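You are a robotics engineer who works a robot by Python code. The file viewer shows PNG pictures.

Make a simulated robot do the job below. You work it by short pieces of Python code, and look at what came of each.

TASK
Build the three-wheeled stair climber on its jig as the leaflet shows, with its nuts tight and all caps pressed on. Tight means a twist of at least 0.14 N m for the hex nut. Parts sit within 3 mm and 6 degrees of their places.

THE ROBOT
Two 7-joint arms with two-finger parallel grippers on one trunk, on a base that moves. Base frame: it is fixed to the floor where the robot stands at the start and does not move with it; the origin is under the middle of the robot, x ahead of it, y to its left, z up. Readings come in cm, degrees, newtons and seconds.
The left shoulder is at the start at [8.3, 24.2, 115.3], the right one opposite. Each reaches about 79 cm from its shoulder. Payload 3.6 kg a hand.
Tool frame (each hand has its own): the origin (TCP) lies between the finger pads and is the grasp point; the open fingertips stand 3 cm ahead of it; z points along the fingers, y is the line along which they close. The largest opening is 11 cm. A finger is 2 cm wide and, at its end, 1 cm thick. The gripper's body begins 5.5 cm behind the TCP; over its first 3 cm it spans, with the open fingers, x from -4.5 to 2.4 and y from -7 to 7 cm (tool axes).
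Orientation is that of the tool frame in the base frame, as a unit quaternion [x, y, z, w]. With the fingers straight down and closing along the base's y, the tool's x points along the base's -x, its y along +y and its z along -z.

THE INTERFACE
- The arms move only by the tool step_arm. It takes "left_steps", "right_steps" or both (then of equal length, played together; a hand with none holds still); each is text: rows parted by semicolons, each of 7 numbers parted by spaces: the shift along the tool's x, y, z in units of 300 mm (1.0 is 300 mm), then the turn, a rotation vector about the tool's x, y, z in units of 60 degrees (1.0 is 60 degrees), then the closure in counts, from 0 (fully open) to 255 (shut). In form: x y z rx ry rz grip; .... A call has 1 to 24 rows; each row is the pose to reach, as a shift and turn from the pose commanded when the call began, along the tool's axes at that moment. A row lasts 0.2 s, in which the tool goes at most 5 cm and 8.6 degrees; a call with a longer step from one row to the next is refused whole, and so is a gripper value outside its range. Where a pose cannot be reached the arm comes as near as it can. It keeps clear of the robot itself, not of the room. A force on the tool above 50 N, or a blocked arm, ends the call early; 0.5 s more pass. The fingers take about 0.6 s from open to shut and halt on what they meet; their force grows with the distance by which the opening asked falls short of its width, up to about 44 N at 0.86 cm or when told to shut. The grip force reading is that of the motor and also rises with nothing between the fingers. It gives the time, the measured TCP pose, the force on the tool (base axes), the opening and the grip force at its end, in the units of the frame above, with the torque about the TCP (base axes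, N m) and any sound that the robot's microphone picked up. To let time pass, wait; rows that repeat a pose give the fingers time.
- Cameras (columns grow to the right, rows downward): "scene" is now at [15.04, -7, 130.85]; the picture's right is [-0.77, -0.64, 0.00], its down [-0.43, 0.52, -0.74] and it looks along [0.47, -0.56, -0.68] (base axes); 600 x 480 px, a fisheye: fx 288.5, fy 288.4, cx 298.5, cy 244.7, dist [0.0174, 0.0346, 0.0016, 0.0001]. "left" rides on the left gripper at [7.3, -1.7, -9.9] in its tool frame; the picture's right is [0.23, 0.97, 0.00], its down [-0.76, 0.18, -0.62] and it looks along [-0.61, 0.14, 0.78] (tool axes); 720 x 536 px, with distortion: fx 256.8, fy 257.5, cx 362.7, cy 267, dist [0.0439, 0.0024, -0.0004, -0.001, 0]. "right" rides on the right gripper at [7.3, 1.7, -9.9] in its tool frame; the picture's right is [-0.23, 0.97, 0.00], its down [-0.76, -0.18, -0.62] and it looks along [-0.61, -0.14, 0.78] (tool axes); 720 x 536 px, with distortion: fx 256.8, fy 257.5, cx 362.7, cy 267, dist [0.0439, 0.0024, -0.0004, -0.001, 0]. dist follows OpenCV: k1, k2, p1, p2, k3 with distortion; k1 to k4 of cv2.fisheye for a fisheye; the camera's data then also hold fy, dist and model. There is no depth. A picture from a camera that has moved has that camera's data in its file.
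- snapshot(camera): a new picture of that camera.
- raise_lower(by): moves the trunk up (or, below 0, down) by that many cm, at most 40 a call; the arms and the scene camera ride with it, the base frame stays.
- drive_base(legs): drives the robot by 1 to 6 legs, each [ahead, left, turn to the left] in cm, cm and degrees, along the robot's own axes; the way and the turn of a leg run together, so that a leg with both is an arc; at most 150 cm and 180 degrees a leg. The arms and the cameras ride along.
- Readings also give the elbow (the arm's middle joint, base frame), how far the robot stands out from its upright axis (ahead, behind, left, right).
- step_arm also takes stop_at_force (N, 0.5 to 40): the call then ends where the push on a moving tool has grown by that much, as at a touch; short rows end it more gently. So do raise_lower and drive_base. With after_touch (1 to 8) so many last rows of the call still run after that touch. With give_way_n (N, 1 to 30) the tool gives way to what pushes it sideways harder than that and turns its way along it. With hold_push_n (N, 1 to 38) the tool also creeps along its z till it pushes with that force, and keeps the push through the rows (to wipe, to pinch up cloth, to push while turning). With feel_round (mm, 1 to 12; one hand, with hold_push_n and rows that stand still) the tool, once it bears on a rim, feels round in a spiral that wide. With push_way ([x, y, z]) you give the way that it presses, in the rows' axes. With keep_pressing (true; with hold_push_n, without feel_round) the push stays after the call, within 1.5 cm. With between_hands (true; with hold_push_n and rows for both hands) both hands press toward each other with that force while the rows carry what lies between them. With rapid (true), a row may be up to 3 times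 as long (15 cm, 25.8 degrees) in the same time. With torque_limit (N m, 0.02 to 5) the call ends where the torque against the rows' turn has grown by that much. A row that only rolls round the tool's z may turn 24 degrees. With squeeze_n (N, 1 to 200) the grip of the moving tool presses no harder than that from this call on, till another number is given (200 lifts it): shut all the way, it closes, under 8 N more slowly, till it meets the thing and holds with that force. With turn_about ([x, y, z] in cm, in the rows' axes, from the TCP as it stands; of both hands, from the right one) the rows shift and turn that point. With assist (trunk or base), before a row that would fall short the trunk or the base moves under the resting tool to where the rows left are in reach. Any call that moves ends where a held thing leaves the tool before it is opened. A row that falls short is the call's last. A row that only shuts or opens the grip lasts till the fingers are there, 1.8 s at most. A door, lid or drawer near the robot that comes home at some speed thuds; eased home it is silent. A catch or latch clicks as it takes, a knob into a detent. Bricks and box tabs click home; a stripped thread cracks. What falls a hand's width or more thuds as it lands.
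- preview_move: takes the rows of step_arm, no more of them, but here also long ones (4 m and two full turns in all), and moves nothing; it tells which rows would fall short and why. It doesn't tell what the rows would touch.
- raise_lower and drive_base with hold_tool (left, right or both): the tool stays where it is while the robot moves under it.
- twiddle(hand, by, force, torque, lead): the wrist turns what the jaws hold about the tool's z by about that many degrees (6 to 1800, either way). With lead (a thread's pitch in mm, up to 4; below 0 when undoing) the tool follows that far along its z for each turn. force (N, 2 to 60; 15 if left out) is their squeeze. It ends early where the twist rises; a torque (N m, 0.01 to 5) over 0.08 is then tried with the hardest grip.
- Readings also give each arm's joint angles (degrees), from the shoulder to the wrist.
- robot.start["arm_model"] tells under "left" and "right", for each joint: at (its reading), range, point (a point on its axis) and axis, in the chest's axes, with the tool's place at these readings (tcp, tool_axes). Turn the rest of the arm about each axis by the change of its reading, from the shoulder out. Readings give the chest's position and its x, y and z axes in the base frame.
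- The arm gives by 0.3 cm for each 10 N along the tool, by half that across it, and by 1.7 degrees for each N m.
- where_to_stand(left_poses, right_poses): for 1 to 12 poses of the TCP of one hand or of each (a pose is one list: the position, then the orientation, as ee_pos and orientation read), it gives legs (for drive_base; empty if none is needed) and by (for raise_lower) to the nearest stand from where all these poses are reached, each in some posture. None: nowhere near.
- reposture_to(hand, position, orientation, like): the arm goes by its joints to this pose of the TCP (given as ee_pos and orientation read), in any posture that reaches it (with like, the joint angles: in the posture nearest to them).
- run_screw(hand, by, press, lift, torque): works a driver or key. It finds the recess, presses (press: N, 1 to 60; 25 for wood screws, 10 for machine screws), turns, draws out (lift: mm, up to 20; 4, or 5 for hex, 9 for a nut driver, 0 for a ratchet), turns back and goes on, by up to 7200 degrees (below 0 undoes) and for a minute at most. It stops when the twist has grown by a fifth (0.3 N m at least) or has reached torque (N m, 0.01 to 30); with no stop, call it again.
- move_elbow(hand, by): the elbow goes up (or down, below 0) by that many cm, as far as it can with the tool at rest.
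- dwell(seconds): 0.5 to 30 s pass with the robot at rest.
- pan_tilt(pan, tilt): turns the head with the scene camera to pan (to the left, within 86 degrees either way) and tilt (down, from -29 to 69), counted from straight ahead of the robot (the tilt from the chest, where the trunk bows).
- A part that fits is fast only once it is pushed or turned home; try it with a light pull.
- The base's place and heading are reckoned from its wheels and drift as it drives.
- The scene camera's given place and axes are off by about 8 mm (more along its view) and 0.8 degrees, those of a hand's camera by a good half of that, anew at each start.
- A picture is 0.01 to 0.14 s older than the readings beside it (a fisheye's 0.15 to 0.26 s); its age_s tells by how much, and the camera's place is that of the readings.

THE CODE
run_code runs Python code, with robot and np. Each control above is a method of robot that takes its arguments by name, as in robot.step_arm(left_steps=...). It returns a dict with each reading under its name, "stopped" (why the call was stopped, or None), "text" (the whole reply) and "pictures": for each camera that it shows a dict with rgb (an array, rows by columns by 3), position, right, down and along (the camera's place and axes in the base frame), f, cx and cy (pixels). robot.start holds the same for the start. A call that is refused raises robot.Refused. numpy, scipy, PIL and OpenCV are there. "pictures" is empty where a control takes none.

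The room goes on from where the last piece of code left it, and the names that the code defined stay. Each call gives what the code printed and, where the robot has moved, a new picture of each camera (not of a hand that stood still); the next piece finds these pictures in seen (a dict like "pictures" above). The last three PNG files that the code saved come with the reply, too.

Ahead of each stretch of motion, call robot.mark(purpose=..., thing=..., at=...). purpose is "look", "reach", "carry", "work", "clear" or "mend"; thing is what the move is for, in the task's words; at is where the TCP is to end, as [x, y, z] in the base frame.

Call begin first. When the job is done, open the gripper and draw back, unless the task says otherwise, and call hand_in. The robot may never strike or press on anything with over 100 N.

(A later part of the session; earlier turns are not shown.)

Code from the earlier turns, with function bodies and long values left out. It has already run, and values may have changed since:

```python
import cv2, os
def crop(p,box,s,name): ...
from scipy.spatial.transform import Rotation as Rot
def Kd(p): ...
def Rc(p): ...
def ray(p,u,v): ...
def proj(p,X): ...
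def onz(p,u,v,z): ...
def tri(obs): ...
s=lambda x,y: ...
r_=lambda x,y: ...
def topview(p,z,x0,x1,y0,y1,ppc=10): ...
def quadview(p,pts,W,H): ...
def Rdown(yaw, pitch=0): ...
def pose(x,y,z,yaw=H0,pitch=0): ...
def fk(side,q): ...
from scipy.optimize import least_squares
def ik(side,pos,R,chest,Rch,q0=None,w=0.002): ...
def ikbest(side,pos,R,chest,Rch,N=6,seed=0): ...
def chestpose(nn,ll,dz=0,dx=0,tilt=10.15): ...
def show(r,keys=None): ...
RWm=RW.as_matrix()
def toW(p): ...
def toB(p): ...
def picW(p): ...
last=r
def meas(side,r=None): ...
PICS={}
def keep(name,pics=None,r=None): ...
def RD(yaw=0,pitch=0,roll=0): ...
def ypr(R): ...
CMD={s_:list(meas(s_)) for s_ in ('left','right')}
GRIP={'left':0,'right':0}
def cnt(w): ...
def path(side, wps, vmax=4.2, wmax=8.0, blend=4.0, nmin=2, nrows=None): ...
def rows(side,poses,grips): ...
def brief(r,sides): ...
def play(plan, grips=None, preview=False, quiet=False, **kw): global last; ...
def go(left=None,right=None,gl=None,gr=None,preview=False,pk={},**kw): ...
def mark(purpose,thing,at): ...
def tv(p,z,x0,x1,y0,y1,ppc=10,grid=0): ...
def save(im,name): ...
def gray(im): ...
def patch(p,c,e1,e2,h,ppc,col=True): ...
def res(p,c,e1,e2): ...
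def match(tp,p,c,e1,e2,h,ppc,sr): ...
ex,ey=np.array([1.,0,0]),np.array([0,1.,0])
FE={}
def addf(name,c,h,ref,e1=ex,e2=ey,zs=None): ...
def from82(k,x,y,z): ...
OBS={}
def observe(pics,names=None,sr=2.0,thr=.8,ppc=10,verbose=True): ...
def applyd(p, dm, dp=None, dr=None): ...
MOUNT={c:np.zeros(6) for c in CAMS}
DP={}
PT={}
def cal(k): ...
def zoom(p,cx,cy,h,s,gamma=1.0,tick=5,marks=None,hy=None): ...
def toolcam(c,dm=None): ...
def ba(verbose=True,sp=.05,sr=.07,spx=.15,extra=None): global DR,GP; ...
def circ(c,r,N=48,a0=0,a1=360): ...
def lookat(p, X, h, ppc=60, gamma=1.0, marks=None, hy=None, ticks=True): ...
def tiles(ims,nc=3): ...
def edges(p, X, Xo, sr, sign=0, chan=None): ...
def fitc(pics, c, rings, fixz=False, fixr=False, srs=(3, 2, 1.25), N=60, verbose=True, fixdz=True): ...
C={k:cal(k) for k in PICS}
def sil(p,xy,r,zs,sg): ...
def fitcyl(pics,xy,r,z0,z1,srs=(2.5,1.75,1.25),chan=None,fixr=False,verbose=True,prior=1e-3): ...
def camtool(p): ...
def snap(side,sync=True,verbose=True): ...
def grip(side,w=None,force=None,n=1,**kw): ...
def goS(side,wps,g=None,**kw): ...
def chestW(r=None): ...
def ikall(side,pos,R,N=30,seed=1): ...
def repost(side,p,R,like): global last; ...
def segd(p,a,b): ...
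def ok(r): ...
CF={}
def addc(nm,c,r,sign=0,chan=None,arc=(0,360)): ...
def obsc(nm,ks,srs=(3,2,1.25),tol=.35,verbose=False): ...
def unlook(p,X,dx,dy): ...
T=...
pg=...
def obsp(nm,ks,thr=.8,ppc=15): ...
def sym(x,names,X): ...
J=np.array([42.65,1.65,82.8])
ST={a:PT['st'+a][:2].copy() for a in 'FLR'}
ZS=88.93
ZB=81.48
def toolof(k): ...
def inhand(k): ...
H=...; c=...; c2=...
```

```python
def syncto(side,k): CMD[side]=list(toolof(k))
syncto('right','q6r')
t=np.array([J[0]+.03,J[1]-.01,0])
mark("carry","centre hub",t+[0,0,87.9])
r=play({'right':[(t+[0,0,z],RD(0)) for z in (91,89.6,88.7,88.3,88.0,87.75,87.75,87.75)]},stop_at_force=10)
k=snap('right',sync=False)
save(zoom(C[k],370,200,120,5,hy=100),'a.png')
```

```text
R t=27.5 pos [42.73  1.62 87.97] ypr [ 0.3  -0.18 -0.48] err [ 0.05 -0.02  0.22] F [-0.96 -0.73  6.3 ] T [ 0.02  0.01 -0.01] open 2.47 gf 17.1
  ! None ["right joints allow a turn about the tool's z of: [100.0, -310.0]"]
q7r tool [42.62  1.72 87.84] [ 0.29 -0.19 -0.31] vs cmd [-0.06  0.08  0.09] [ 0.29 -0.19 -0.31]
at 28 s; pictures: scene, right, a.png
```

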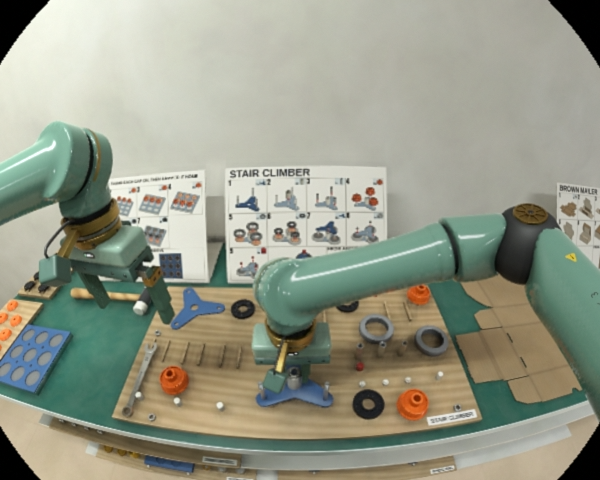

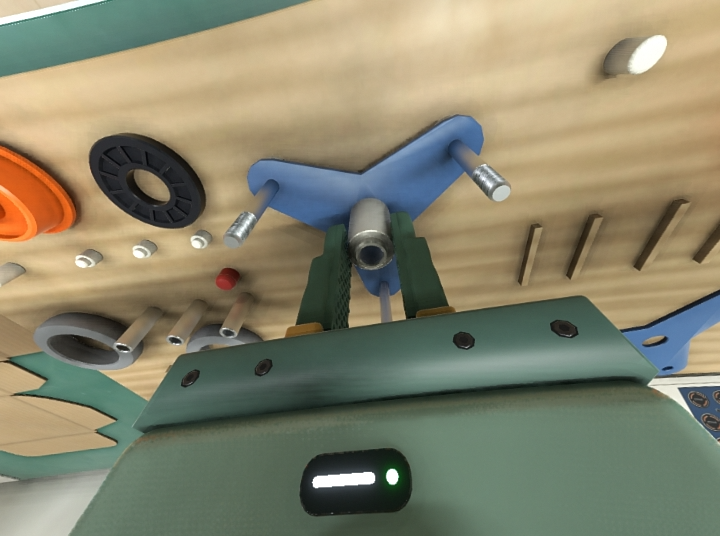

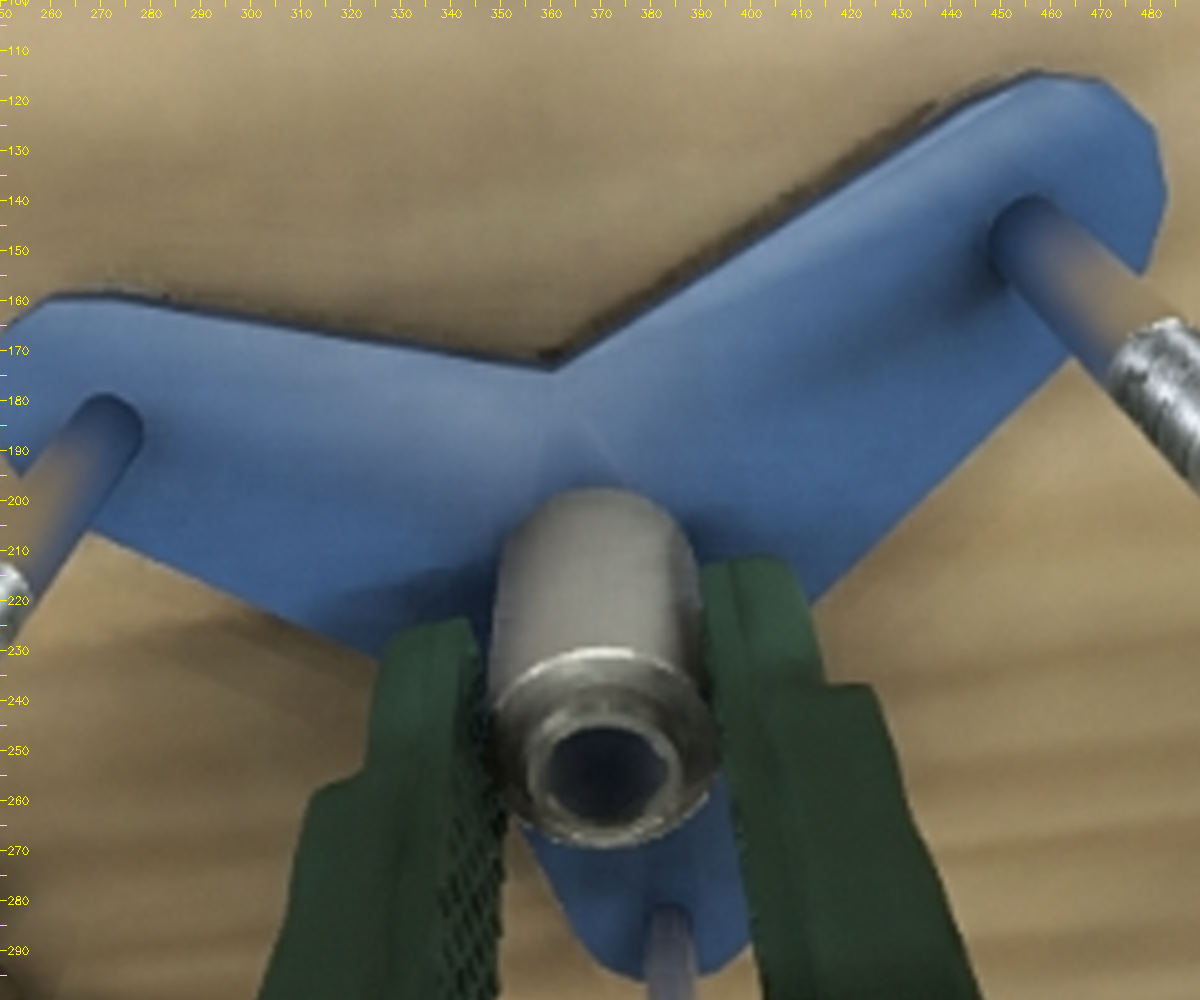

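```python
SL=[]
for obs in ([('q6r',251,298),('q4r',651,288),('p3r',536,214)],[('q6r',204,308),('p3r',487,224)],[('q6r',160,315),('q5r',302,256.5)]):
    X,e=tri([(C[k],u,v) for k,u,v in obs]); print(X,e); SL.append(X)
ks=['q4r','q5r','q6r','p3r','p2l','p1r']
use=[['q4r','q6r','p3r','p2l','p1r'],['q6r','p3r','p2l','p1r'],['q5r','q6r','p1r']]
for i in range(3):
    c,rs,_=fitc([C[k] for k in use[i]],SL[i],[dict(r=.44,sign=1)],srs=(2,1.25)); SL[i]=c
    fitcyl([C[k] for k in use[i]],c,.6,82.3,85,srs=(2,1.25))
save(tiles([lookat(C[k],SL[i]-[0,0,1.5],1.6,60,hy=2.8,marks=[(circ(SL[i],.44,10),(255,0,0)),(circ(np.r_[SL[i][:2],ZB],.6,10),(0,255,0))]) for i in range(3) for k in ks],6),'a.png')
```

```text
[ 48.88 -10.84  85.32] [0.04, 0.1, 0.12]
[ 48.81 -15.38  85.51] [0.09, 0.09]
[ 48.74 -19.9   85.41] [0.11, 0.11]
c [ 48.9  -10.96  85.37] r [0.43] dz [0.] med [1.07 0.18 0.32 0.28 0.1 ] n [42, 60, 60, 60, 60]
cyl [ 48.89 -10.95] r 0.648 res [-0.03  0.06  0.03 -0.19  0.07 -0.07 -0.23  0.15 -0.03 -0.04]
c [ 48.79 -15.45  85.37] r [0.43] dz [0.] med [0.15 0.17 0.22 0.09] n [60, 60, 60, 60]
cyl [ 48.79 -15.47] r 0.647 res [ 0.08 -0.06 -0.1  -0.06 -0.09  0.25  0.09]
c [ 48.69 -19.97  85.36] r [0.43] dz [0.] med [0.23 0.08 0.18] n [60, 60, 60]
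cyl [ 48.7  -19.97] r 0.652 res [-0.01  0.32 -0.02 -0.07  0.11  0.05]
at 28 s; pictures: a.png
```

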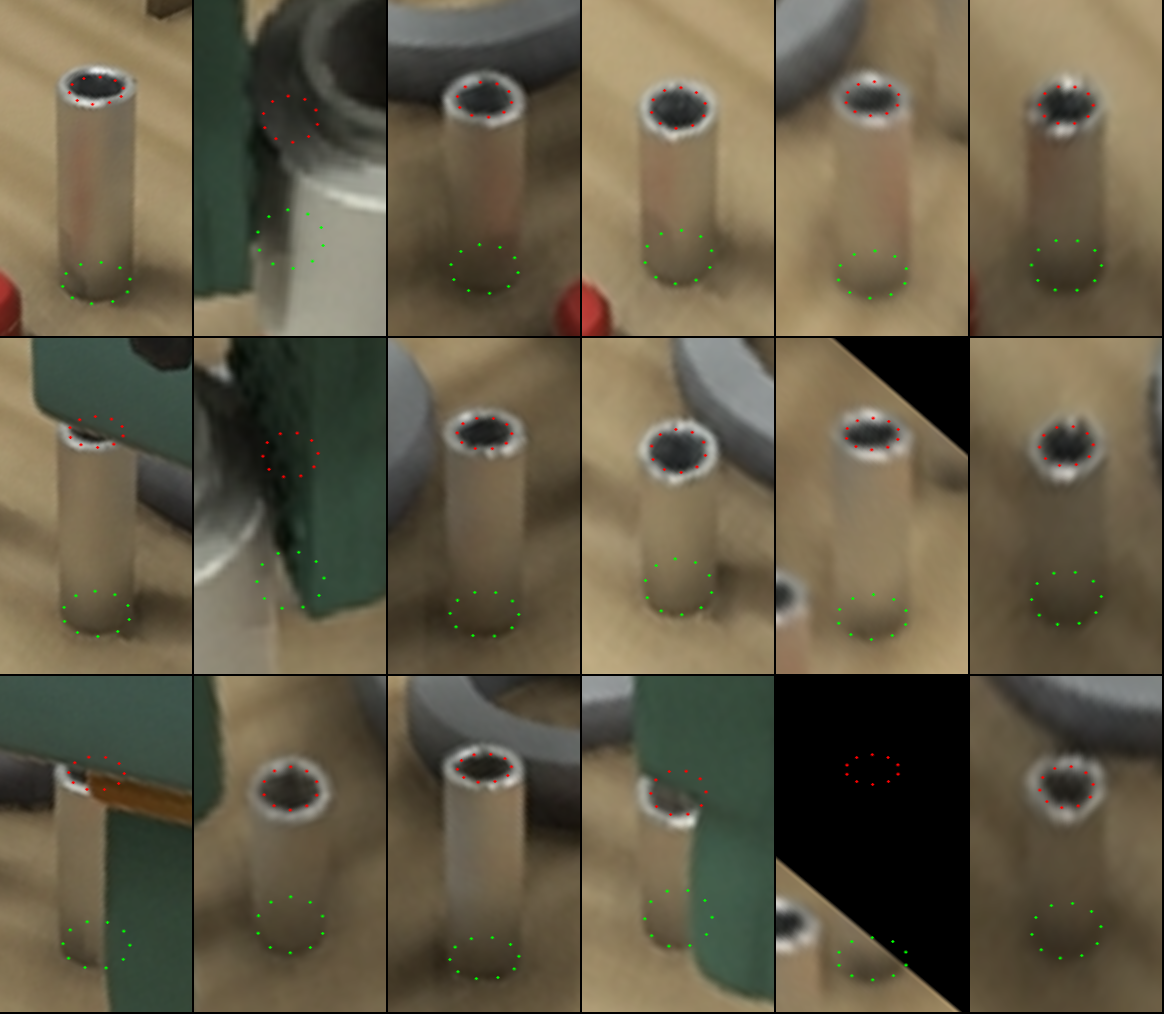

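```python
SL=[np.array([48.89,-10.95,85.42]),np.array([48.79,-15.46,85.42]),np.array([48.70,-19.97,85.42])]
def run(plan,grips=None,**kw):
    pv=robot.preview_move(**{s_+'_steps':rows(s_,v,[0]*len(v)) for s_,v in plan.items()}) if len(plan)==1 else None
    if pv is None:
        N=max(len(v) for v in plan.values())
        pv=robot.preview_move(**{s_+'_steps':rows(s_,list(v)+[v[-1]]*(N-len(v)),[0]*N) for s_,v in plan.items()})
    if not ok(pv): raise RuntimeError(pv['text'])
    return play(plan,grips,**kw)
def move(side,wps,w=None,w0=None,pk={},**kw):
    # w0: open to this first, standing; w: opening taken on the way
    ps=path(side,wps,**pk); g0=GRIP[side] if w0 is None else cnt(w0); g1=g0 if w is None else cnt(w)
    gs=[g0]*len(ps)
    if w is not None:
        i0=min(2,len(ps)-1) if w0 is not None else 0
        gs=[g0]*i0+[g1]*(len(ps)-i0)
    if w0 is not None: ps=[tuple(CMD[side])]+ps; gs=[g0]+gs
    return run({side:ps},{side:gs},**kw)
def close(side,p=None,R=None,force=20,**kw):
    p=CMD[side][0] if p is None else np.array(p,float); R=R if R is not None else CMD[side][1]
    return play({side:[(p,R)]*2},{side:[GRIP[side],255]},squeeze_n=force,**kw)
def up(p,z): return np.array([p[0],p[1],z],float)
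def halfsync(side,k):
    p,R=toolof(k); R0=CMD[side][1]; CMD[side]=[p.copy(),R0*Rot.from_rotvec(.5*(R0.inv()*R).as_rotvec())]
CMD['right']=[np.array([42.68,1.66,87.75]),RD(.2,-.05,-.25)]
mark("clear","centre hub",up(J,93))
g=up(SL[0],86.5)
mark("reach","sleeve",g)
r=move('right',[(up(J,93.5),RD(0)),(up(g,93),RD(0)),(g,RD(0))],w0=3.8,w=2.9,pk=dict(blend=2.5))
k=snap('right',sync=False); halfsync('right',k)
def seesleeve(k,c0):
    c,rs,_=fitc([C[k]],c0,[dict(r=.44,sign=1)],fixz=True,srs=(5,2.5,1.25)); return c
c=seesleeve(k,SL[0]); print('rel',c-CMD['right'][0])
save(zoom(C[k],370,230,60,7,marks=[(proj(C[k],circ(c,.44,20)),(255,0,0))]),'a.png')
```

```text
R t=30.6 pos [ 48.97 -10.95  86.37] ypr [-0.04 -0.    0.  ] err [ 0.08 -0.   -0.13] F [-0.03  0.61  0.3 ] T [0.02 0.   0.  ] open 2.93 gf 0.0
  ! None ["right joints allow a turn about the tool's z of: [100.0, -280.0]"]
q8r tool [ 49.05 -10.86  86.27] [0.03 0.03 0.05] vs cmd [ 0.16  0.09 -0.23] [0.03 0.03 0.05]
c [ 49.06 -10.88  85.42] r [0.49] dz [0.] med [0.08] n [54]
rel [ 0.01 -0.02 -0.85]
at 31 s; pictures: scene, right, a.png
```

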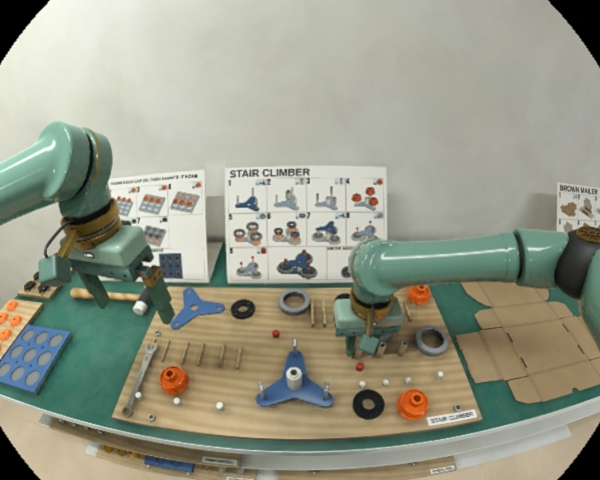

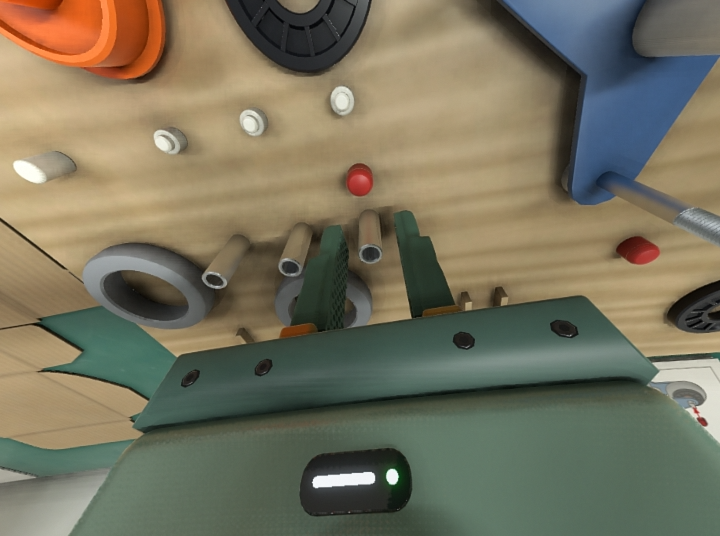

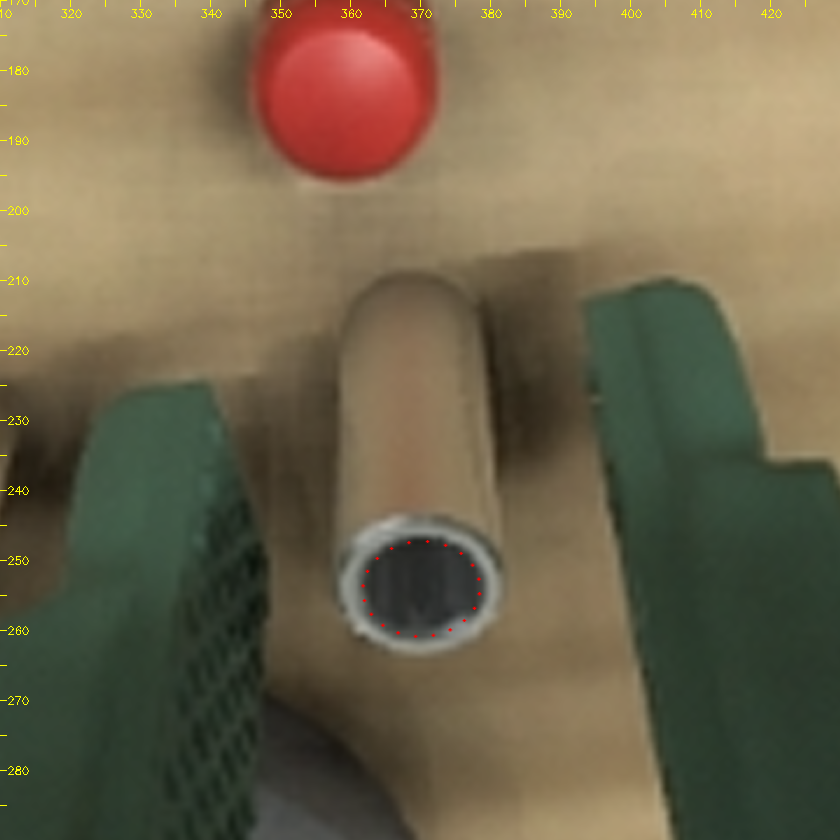

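```python
BIAS={'right':np.array([.05,-.10,.07]),'left':np.array([-.01,.01,.04])}
LM={}
def lm(nm,c,r,sign=0,chan=None,arc=(0,360)): LM[nm]=dict(c=np.array(c,float),r=r,sign=sign,chan=chan,arc=arc)
for nm in ('pgH','pgA','pgB','pgC'): lm(nm,PT[nm],CF[nm]['r'],-1)
for i in range(3): lm('sl%d'%i,SL[i],.47,1)
def handmask(side,w):
    q=toolcam(side); m=np.zeros((536,720),np.uint8)
    def box(x0,x1,y0,y1,z0,z1):
        P_=np.array([[x,y,z] for x in(x0,x1) for y in np.linspace(y0,y1,5) for z in (z0,z1)]); uv=proj(q,P_)
        cv2.fillConvexPoly(m,cv2.convexHull(np.clip(uv,-2000,2000).astype(np.int32)),1)
    for sg in (1,-1):
        box(-1.1,1.1,sg*w/2,sg*(w/2+1.3),-1,3.1); box(-1.2,1.2,sg*w/2,sg*(w/2+2.4),-5.5,.9)
    box(-2,2.4,-7.3,7.3,-7.5,-5.2); m[400:]=1
    return m
def register(k,use_read=True,extra=(),skip=(),held=None,verbose=True):
    p=PICS[k]; side=p['cam']; tp,tR=p['tool']
    pr=np.zeros(6)
    if use_read:
        rp,rR=meas(side); pr[:3]=.5*(rp-BIAS[side]-tp); pr[3:]=.3*np.degrees((rR*tR.inv()).as_rotvec())
    DP[k]=pr.copy(); q=cal(k); m=handmask(side,last[side+'_opening'])
    if held is not None:
        uv=proj(q,np.vstack([circ(tp+[0,0,dz],held[0],24) for dz in held[1:]])); cv2.fillConvexPoly(m,cv2.convexHull(np.clip(uv,-2000,2000).astype(np.int32)),1)
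    def vis(X):
        Xc=(X-q['position'])@Rc(q)
        if (Xc[:,2]<2).any() or (np.hypot(Xc[:,0],Xc[:,1])/Xc[:,2]>1.65).any(): return False
        uv=proj(q,X).round().astype(int)
        if (uv<4).any() or (uv[:,0]>715).any() or (uv[:,1]>530).any(): return False
        return not m[uv[:,1],uv[:,0]].any()
    O=list(extra)
    for nm,g in LM.items():
        if nm in skip or not vis(circ(g['c'],g['r']+.1,12)): continue
        try: c,rs,_=fitc([q],g['c'],[dict(r=g['r'],sign=g['sign'],chan=g['chan'],arc=g['arc'])],fixz=True,srs=(3.5,2,1.25),verbose=False)
        except Exception: continue
        if abs(rs[0]-g['r'])<.06 and np.linalg.norm(c-g['c'])<.45: O.append((nm,g['c'],proj(q,c)[0]))
    for nm in PATCHES:
        f=FE[nm]; X=PT[nm]
        if nm in skip or not vis(circ(X,f['h']*1.3,12)): continue
        ref=C[f['ref']]; c=onz(ref,*OBS[nm][f['ref']],X[2]); t,_=patch(ref,c,ex,ey,f['h'],15); mm=match(t,q,c,ex,ey,f['h'],15,.6)
        if mm and mm[1]>.88: O.append((nm,X,mm[0]))
    if O:
        X=np.array([o[1] for o in O]); uv=np.array([o[2] for o in O]); sg=.25+.025*256/np.linalg.norm(X-q['position'],axis=1)
        def f(x):
            e=((proj(applyd(p,MOUNT[side],x),X)-uv)/sg[:,None]).ravel()
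            return np.r_[np.sign(e)*np.sqrt(4*np.log1p(e*e/4)),(x-pr)/np.array([.05]*3+[.07]*3)]
        DP[k]=least_squares(f,pr).x
    C[k]=cal(k)
    if verbose:
        print(' reg',k,'pose',toolof(k)[0],ypr(toolof(k)[1]),'dp',DP[k],' '.join('%s:%.1f'%(o[0],np.linalg.norm(proj(C[k],o[1])[0]-o[2])) for o in O))
PATCHES=['lab0','lab1','lab2','cb0','cb1','cb3','cb4','cb6','cb7','bk1','bk3','tp0','tp1','tp2']
register('q8r'); 
c=seesleeve('q8r',SL[0]); print('rel',c-toolof('q8r')[0])
```

```text
reg q8r pose [ 48.86 -10.92  86.33] [-0.04  0.01  0.01] dp [-0.18 -0.06  0.06 -0.04  0.02 -0.07] pgH:0.5 sl0:0.4 sl2:0.8
c [ 48.92 -10.95  85.42] r [0.49] dz [0.] med [0.09] n [55]
rel [ 0.05 -0.03 -0.91]
at 31 s; pictures: none, as the robot has not moved
```

```python
halfsync('right','q8r'); zg=CMD['right'][0][2]
r=close('right',up(c,zg),RD(0)); del LM['sl0']
for a in 'FLR': lm('st'+a,np.r_[ST[a],ZS],.3,0)
lm('hub',np.r_[J[:2],87.2],.61,1)
mark("carry","sleeve",up(ST['L'],87.7))
r=move('right',[(up(c,97.5),RD(0)),(up(ST['L'],98.5),RD(0)),(up(ST['L'],96.3),RD(0))],pk=dict(blend=4))
k=snap('right',sync=False); register(k,held=(.75,-.9,-4.9))
H=inhand(k); dzt=85.42-zg
ct,rs,_=fitc([H],[0,0,dzt],[dict(r=.48,sign=1)],fixz=True,srs=(4,2,1.25))
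cb,rs,_=fitc([H],[0,0,dzt-3.95],[dict(r=.65,arc=('near',70))],fixz=True,fixr=True,srs=(4,2,1.25))
save(zoom(C[k],370,220,60,8,marks=[(proj(H,circ(ct,.48,20)),(255,0,0)),(proj(H,circ(cb,.65,20)),(0,255,0)),(proj(C[k],circ(LM['stL']['c'],.3,12)),(0,0,255))]),'a.png')
```

```text
R t=32.5 pos [ 49.01 -10.92  86.4 ] ypr [-0.04 -0.    0.  ] err [0.09 0.03 0.07] F [0.9 0.1 1.3] T [ 0.   -0.02 -0.03] open 1.2 gf 17.4
  ! None ["right joints allow a turn about the tool's z of: [100.0, -280.0]"]
R t=34.7 pos [39.64  6.9  96.55] ypr [-0.16 -0.1  -0.13] err [-0.02 -0.17  0.25] F [-0.04 -0.73  0.5 ] T [ 0.04 -0.02  0.  ] open 1.2 gf 17.3
  ! None ["right joints allow a turn about the tool's z of: [90.0, -330.0]"]
q9r tool [39.61  7.13 96.34] [-0.03 -0.03 -0.15] vs cmd [-0.05  0.06  0.04] [-0.03 -0.03 -0.15]
 reg q9r pose [39.57  6.99 96.38] [-0.08 -0.06 -0.12] dp [-0.04 -0.14  0.04  0.03  0.03 -0.05] pgH:0.3 pgA:0.3 pgB:0.1 sl1:0.4 sl2:0.5 cb4:0.3 bk3:0.1
c [-0.01  0.   -0.91] r [0.49] dz [0.] med [0.12] n [54]
c [-0.02 -0.01 -4.86] r [0.65] dz [0.] med [0.06] n [52]
at 35 s; pictures: scene, right, a.png
```

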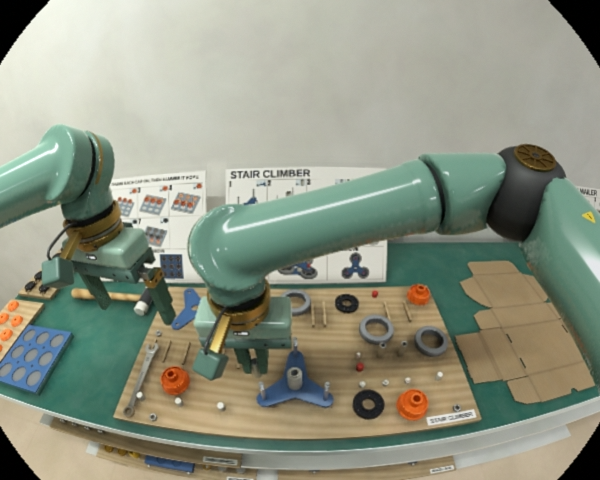

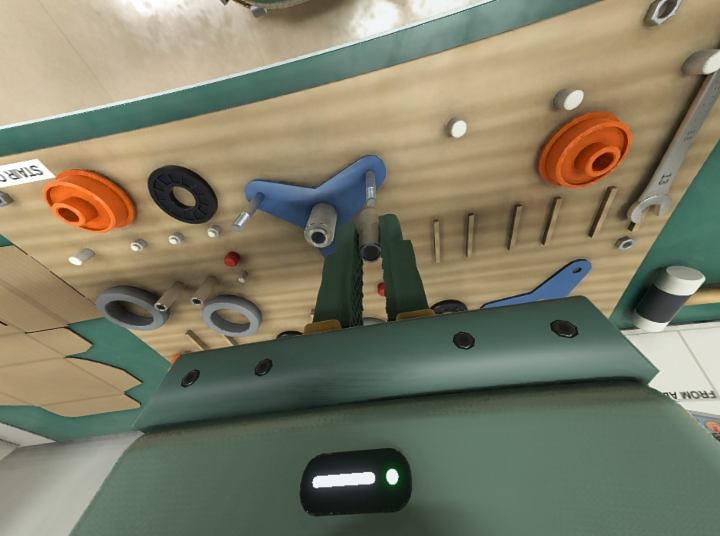

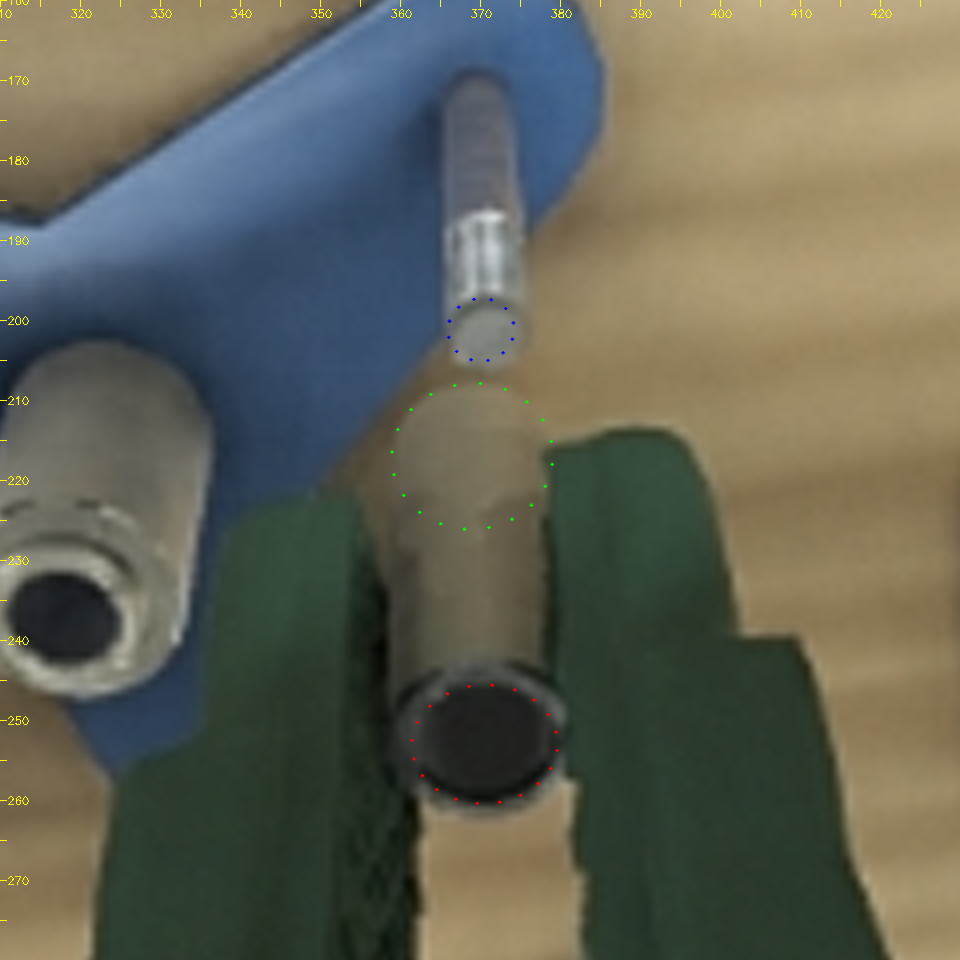

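```python
def insert(side,xy,zs,R=None,force=8,**kw):
    R=R if R is not None else CMD[side][1]
    return play({side:[(up(xy,z),R) for z in zs]},stop_at_force=force,**kw)
halfsync('right',k)
s_=onz(C[k],370.6,201.7,ZS); print(s_,ST['L'])
t=(s_[:2]*2+ST['L'])/3-cb[:2]
r=insert('right',t,[95.2,94.2,93.6,92.6,91,89.4,88.3,87.8,87.5,87.5],RD(0))
```

```text
[39.71  7.1  88.93] [39.67  7.07]
R t=39.2 pos [39.82  7.03 87.82] ypr [ 0.07  0.01 -0.11] err [ 0.1  -0.07  0.32] F [-2.73 -0.62  0.8 ] T [0.01 0.05 0.01] open 1.2 gf 17.1
  ! stopped in row 10 (right hand): the force on the tool changed by as much as was asked; the commanded pose now lies on the row's line, as far along as the tool got ["right joints allow a turn about the tool's z of: [90.0, -310.0]", "stopped in row 10 (right hand): the force on the tool changed by as much as was asked; the commanded pose now lies on the row's line, as far along as the tool got"]
at 39 s; pictures: scene, right
```

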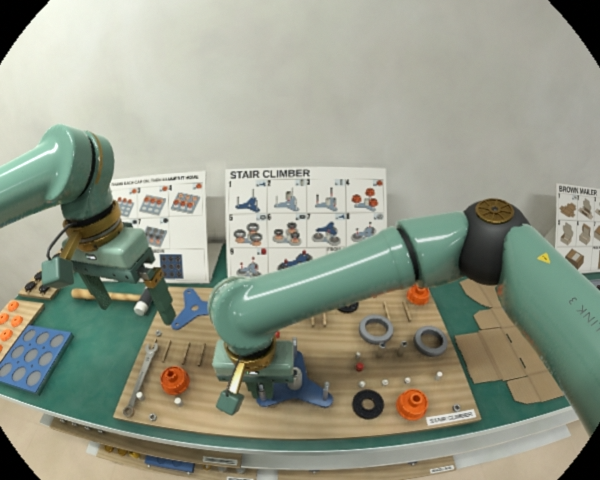

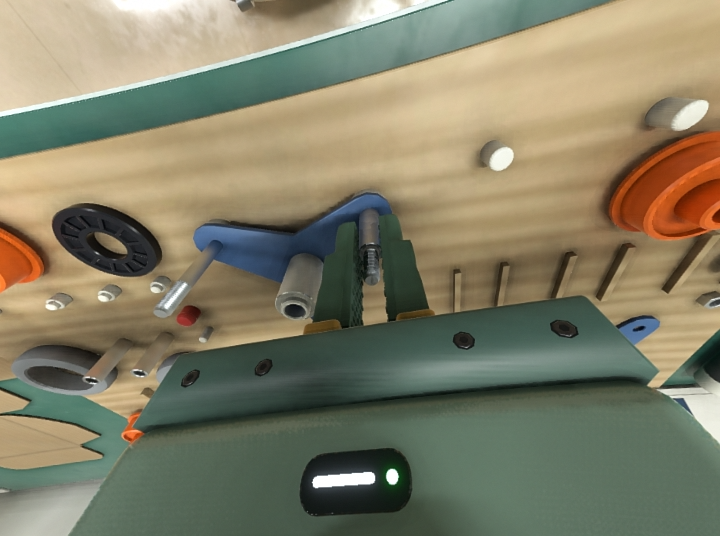

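```python
def insert(side,xy,zs,R=None,force=8,**kw):
    R=R if R is not None else CMD[side][1]
    r=play({side:[(up(xy,z),R) for z in zs]},stop_at_force=force,**kw)
    if r['stopped']: CMD[side][0]=up(xy,meas(side)[0][2]-BIAS[side][2])
    return r
_brief=brief
def brief(r,sides):
    for s_ in sides:
        p,R=meas(s_,r)
        print(s_[0].upper(),'t=%.1f'%r['time_s'],'pos',p,'ypr',ypr(R),'err',p-CMD[s_][0],'F',RWm.T@np.array(r[s_+'_force']),'T',RWm.T@np.array(r[s_+'_torque']),'open',r[s_+'_opening'],'gf',r[s_+'_grip_force'])
    known=('time_s','left_','right_','trunk travel','robot x','stands out','chest ','head pan','left joints allow','right joints allow')
    ex=[x for x in r['text'].split('\n') if not x.startswith(known)]
    if ex: print('  !',ex)
def look(side,held=None,skip=()):
    k=snap(side,sync=False,verbose=False); register(k,held=held,skip=skip); halfsync(side,k); return k
CMD['right'][0]=up(t,87.75)
def fetch_sleeve(i,stud):
    global k,cb,ct
    g=up(SL[i],86.45); here=CMD['right'][0]
    mark("reach","sleeve",g)
    move('right',[(up(here,94),RD(0)),(up(g,93.5),RD(0)),(g,RD(0))],w0=2.9,pk=dict(blend=2.2))
    k=look('right'); c=seesleeve(k,SL[i]); print('rel',c-CMD['right'][0]); zg=CMD['right'][0][2]
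    assert np.linalg.norm((c-CMD['right'][0])[:2])<.4
    r=close('right',up(c,zg),RD(0)); del LM['sl%d'%i]
    assert 1.05<r['right_opening']<1.4
    mark("carry","sleeve",up(ST[stud],87.8))
    move('right',[(up(c,97.5),RD(0)),(up(ST[stud],98.5),RD(0)),(up(ST[stud],96.4),RD(0))],pk=dict(blend=4))
    k=look('right',held=(.75,-.9,-4.9))
    H=inhand(k); dzt=85.42-zg
    ct,rs,_=fitc([H],[0,0,dzt],[dict(r=.48,sign=1)],fixz=True,srs=(4,2,1.25))
    cb,rs,_=fitc([H],[0,0,dzt-3.95],[dict(r=.65,arc=('near',70))],fixz=True,fixr=True,srs=(4,2,1.25))
    X=LM['st'+stud]['c']; print('stud px',proj(C[k],X))
    save(zoom(C[k],370,220,45,11,marks=[(proj(H,circ(ct,.48,20)),(255,0,0)),(proj(H,circ(cb,.65,20)),(0,255,0)),(proj(C[k],circ(X,.3,12)),(0,0,255))]),'a.png')
fetch_sleeve(1,'F')
```

```text
R t=42.0 pos [ 49.08 -15.34  86.34] ypr [-0.16 -0.21 -0.14] err [ 0.29  0.12 -0.11] F [ 0.14 -0.17  0.  ] T [ 0.01  0.01 -0.01] open 2.93 gf 0.1
 reg q10r pose [ 48.99 -15.3   86.38] [ 0.01 -0.2  -0.04] dp [-0.12 -0.15 -0.07 -0.05  0.03 -0.08] pgH:0.5 sl1:1.3 cb4:0.1
c [ 48.82 -15.4   85.42] r [0.5] dz [0.] med [0.08] n [53]
rel [-0.17 -0.1  -0.96]
R t=43.9 pos [ 48.9  -15.59  86.44] ypr [-0.16 -0.21 -0.14] err [ 0.08 -0.19  0.06] F [-0.42  0.52  0.1 ] T [ 0.01 -0.02 -0.01] open 1.21 gf 16.6
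R t=46.0 pos [48.78  1.16 96.56] ypr [-0.16 -0.32 -0.27] err [-0.05 -0.36  0.16] F [ 0.22 -0.05 -0.2 ] T [0.03 0.02 0.  ] open 1.21 gf 16.9
 reg q11r pose [48.66  1.33 96.38] [-0.   -0.27 -0.13] dp [-0.08 -0.08  0.03  0.09  0.01  0.1 ] pgH:0.4 sl2:0.6 stR:0.7 hub:1.2 cb4:0.3 bk1:0.2
c [ 0.07 -0.01 -0.96] r [0.49] dz [0.] med [0.11] n [53]
c [ 0.04 -0.02 -4.91] r [0.65] dz [0.] med [0.07] n [58]
stud px [[372.   202.27]]
at 46 s; pictures: scene, right, a.png
```

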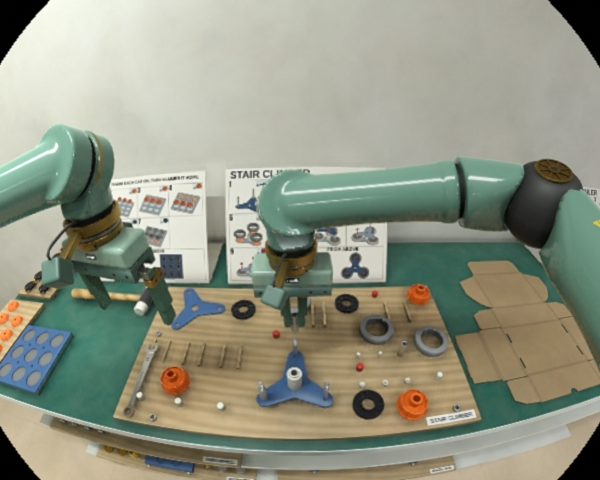

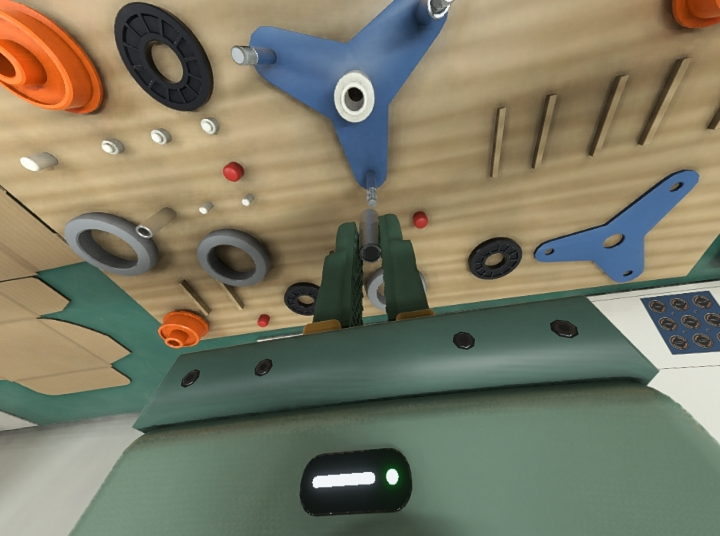

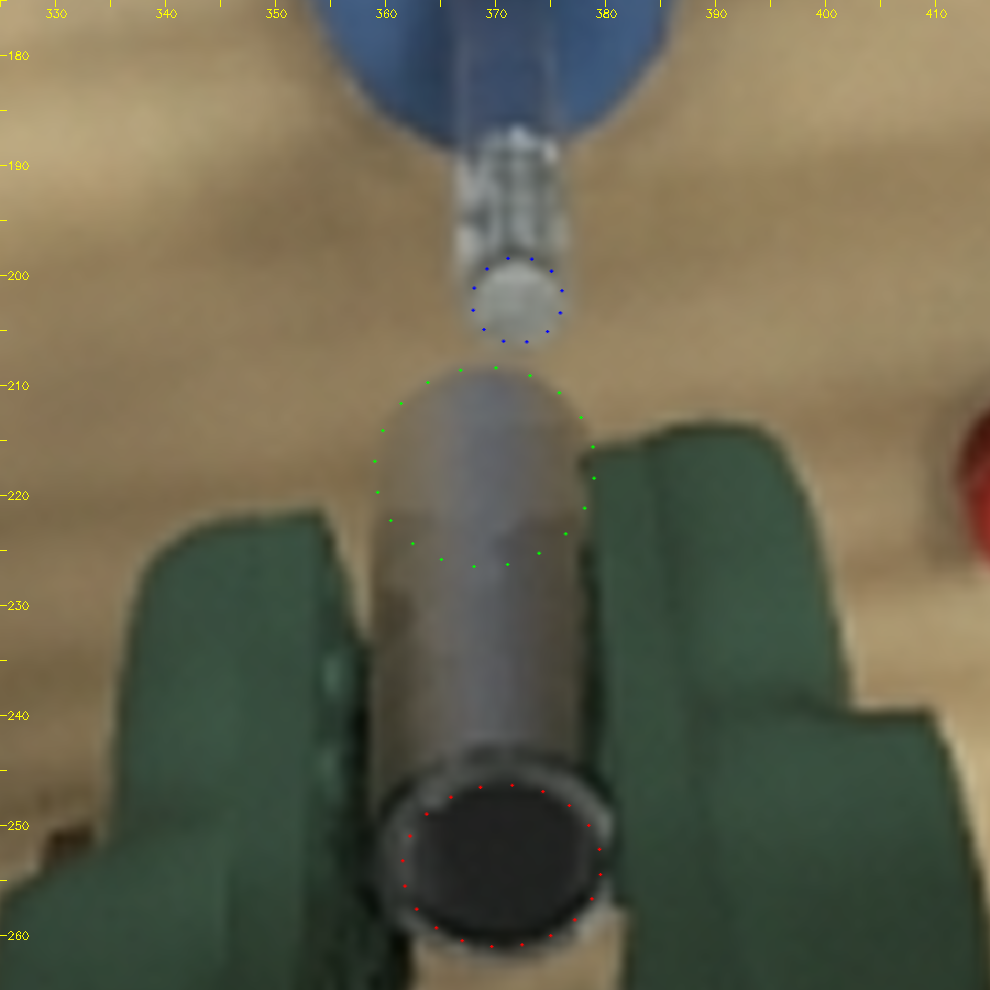

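```python
t=ST['F']-cb[:2]
r=insert('right',t,[95.2,94.2,93.6,92.6,91,89.4,88.3,87.85,87.6,87.6],RD(0))
assert meas('right')[0][2]<88.1
fetch_sleeve(2,'R')
```

```text
R t=50.1 pos [48.99  1.52 87.82] ypr [-0.04  0.24 -0.09] err [ 0.2  -0.02  0.22] F [ 0.14 -0.17  1.3 ] T [-0.01 -0.02  0.  ] open 1.21 gf 17.0
R t=52.8 pos [ 48.82 -19.99  86.32] ypr [-0.04  0.13 -0.1 ] err [ 0.12 -0.02 -0.13] F [ 0.03 -0.61  0.8 ] T [ 0.02  0.   -0.01] open 2.92 gf 0.1
 reg q12r pose [ 48.8  -19.9   86.22] [-0.05  0.09  0.01] dp [-0.16 -0.   -0.05 -0.02 -0.01  0.03] pgH:0.4 sl2:0.6 cb4:0.3
c [ 48.74 -19.96  85.42] r [0.49] dz [0.] med [0.12] n [49]
rel [-0.07 -0.06 -0.8 ]
R t=54.5 pos [ 48.85 -20.02  86.33] ypr [ 0.07  0.14 -0.22] err [ 0.11 -0.06  0.11] F [-0.8 -1.   0.2] T [0.   0.   0.02] open 1.19 gf 17.2
R t=56.6 pos [39.63 -3.65 96.59] ypr [-0.27  0.01 -0.11] err [ 0.19 -0.01  0.19] F [-0.53  0.09  0.2 ] T [-0.01  0.01 -0.02] open 1.19 gf 17.0
 reg q13r pose [39.52 -3.59 96.44] [-0.07 -0.11 -0.15] dp [-0.03 -0.08 -0.07 -0.02 -0.08 -0.03] pgH:0.4 pgA:0.3 stL:1.2 stR:1.2 hub:0.3 lab0:0.0 lab1:0.1 lab2:0.2 cb0:0.1 cb4:0.2 cb7:0.9 bk3:0.1
c [-0.05 -0.   -0.8 ] r [0.49] dz [0.] med [0.13] n [49]
c [-0.05 -0.01 -4.75] r [0.65] dz [0.] med [0.07] n [60]
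stud px [[367.93 199.08]]
at 57 s; pictures: scene, right, a.png
```

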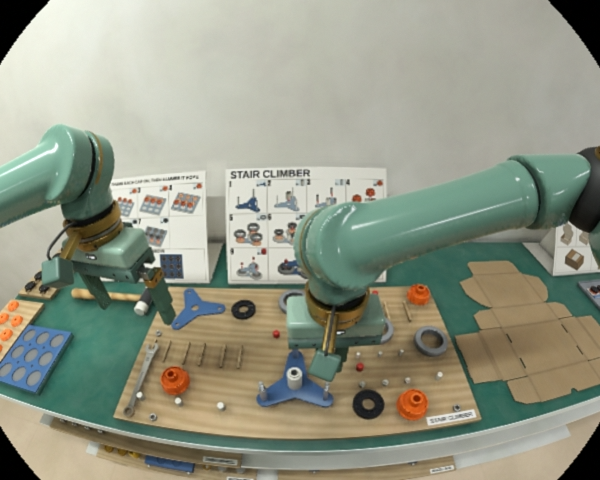

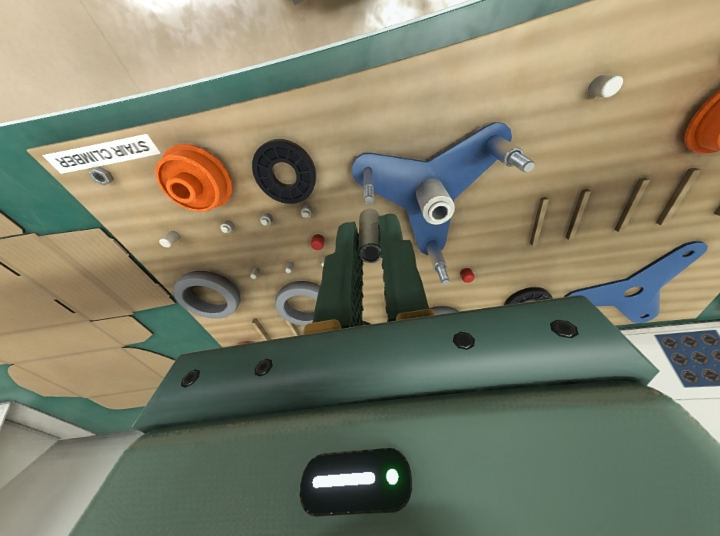

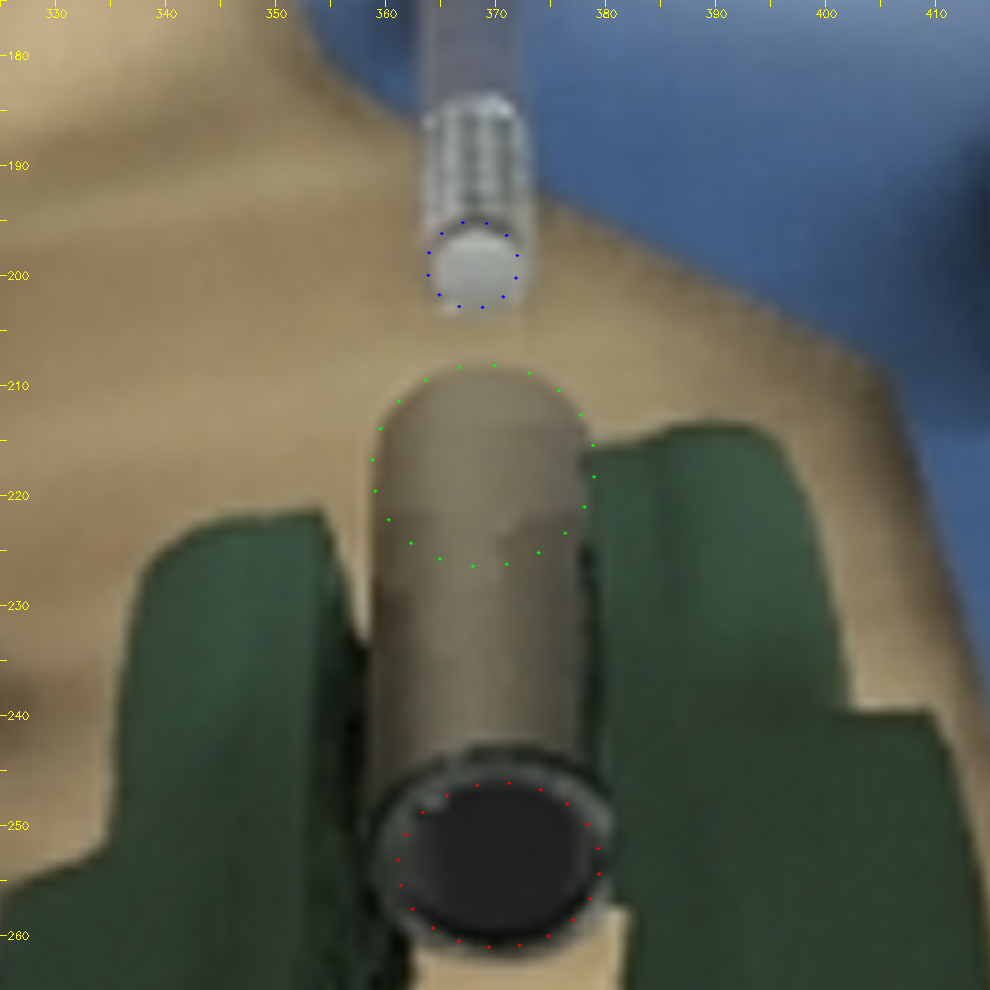

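```python
s_=onz(C[k],368.2,199.7,ZS); print(s_)
t=(s_[:2]+ST['R'])/2-cb[:2]
r=insert('right',t,[95.1,94.1,93.5,92.5,91,89.3,88.2,87.7,87.45,87.45],RD(0))
WH={}
for nm,obs in (('R1',[('q4r',533,91),('q5r',250.5,131),('q13r',179.5,190),('q9r',66.5,211.5)]),('L',[('q9r',603,161),('p2l',372,152),('p1l',519,220)]),('R2',[('q11r',175,342),('p2r',123,49),('p1r',482,269)])):
    X,e=tri([(C[k_],u,v) for k_,u,v in obs]); print(nm,X,e)
    c,rs,_=fitc([C[o[0]] for o in obs],X,[dict(r=.7,sign=1)],srs=(3,2,1.25)); WH[nm]=c
save(tiles([lookat(C[k_],WH[nm]-[0,0,2],4,54) for nm,k_ in (('R1','q4r'),('R1','q5r'),('R1','q9r'),('L','q9r'),('R2','q11r'),('R2','p2r'))],3),'a.png')
```

```text
[39.49 -3.63 88.93]
R t=60.7 pos [39.51 -3.77 87.65] ypr [-0.04 -0.1  -0.13] err [-0.   -0.14  0.2 ] F [-0.52  0.5  -0.2 ] T [ 0.01 -0.01 -0.01] open 1.19 gf 17.2
R1 [ 36.75 -19.18  85.3 ] [0.07, 0.09, 0.05, 0.17]
c [ 36.86 -19.23  85.23] r [0.69] dz [0.] med [0.08 0.23 0.11 0.2 ] n [57, 58, 59, 60]
L [42.46 24.71 84.94] [0.33, 0.1, 0.35]
c [42.4  24.78 85.34] r [0.68] dz [0.] med [0.1  0.21 0.21] n [58, 60, 60]
R2 [ 64.27 -28.82  85.16] [0.1, 0.13, 0.05]
c [ 64.38 -28.85  85.22] r [0.67] dz [0.] med [0.29 0.12 0.21] n [58, 60, 60]
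at 61 s; pictures: scene, right, a.png
```

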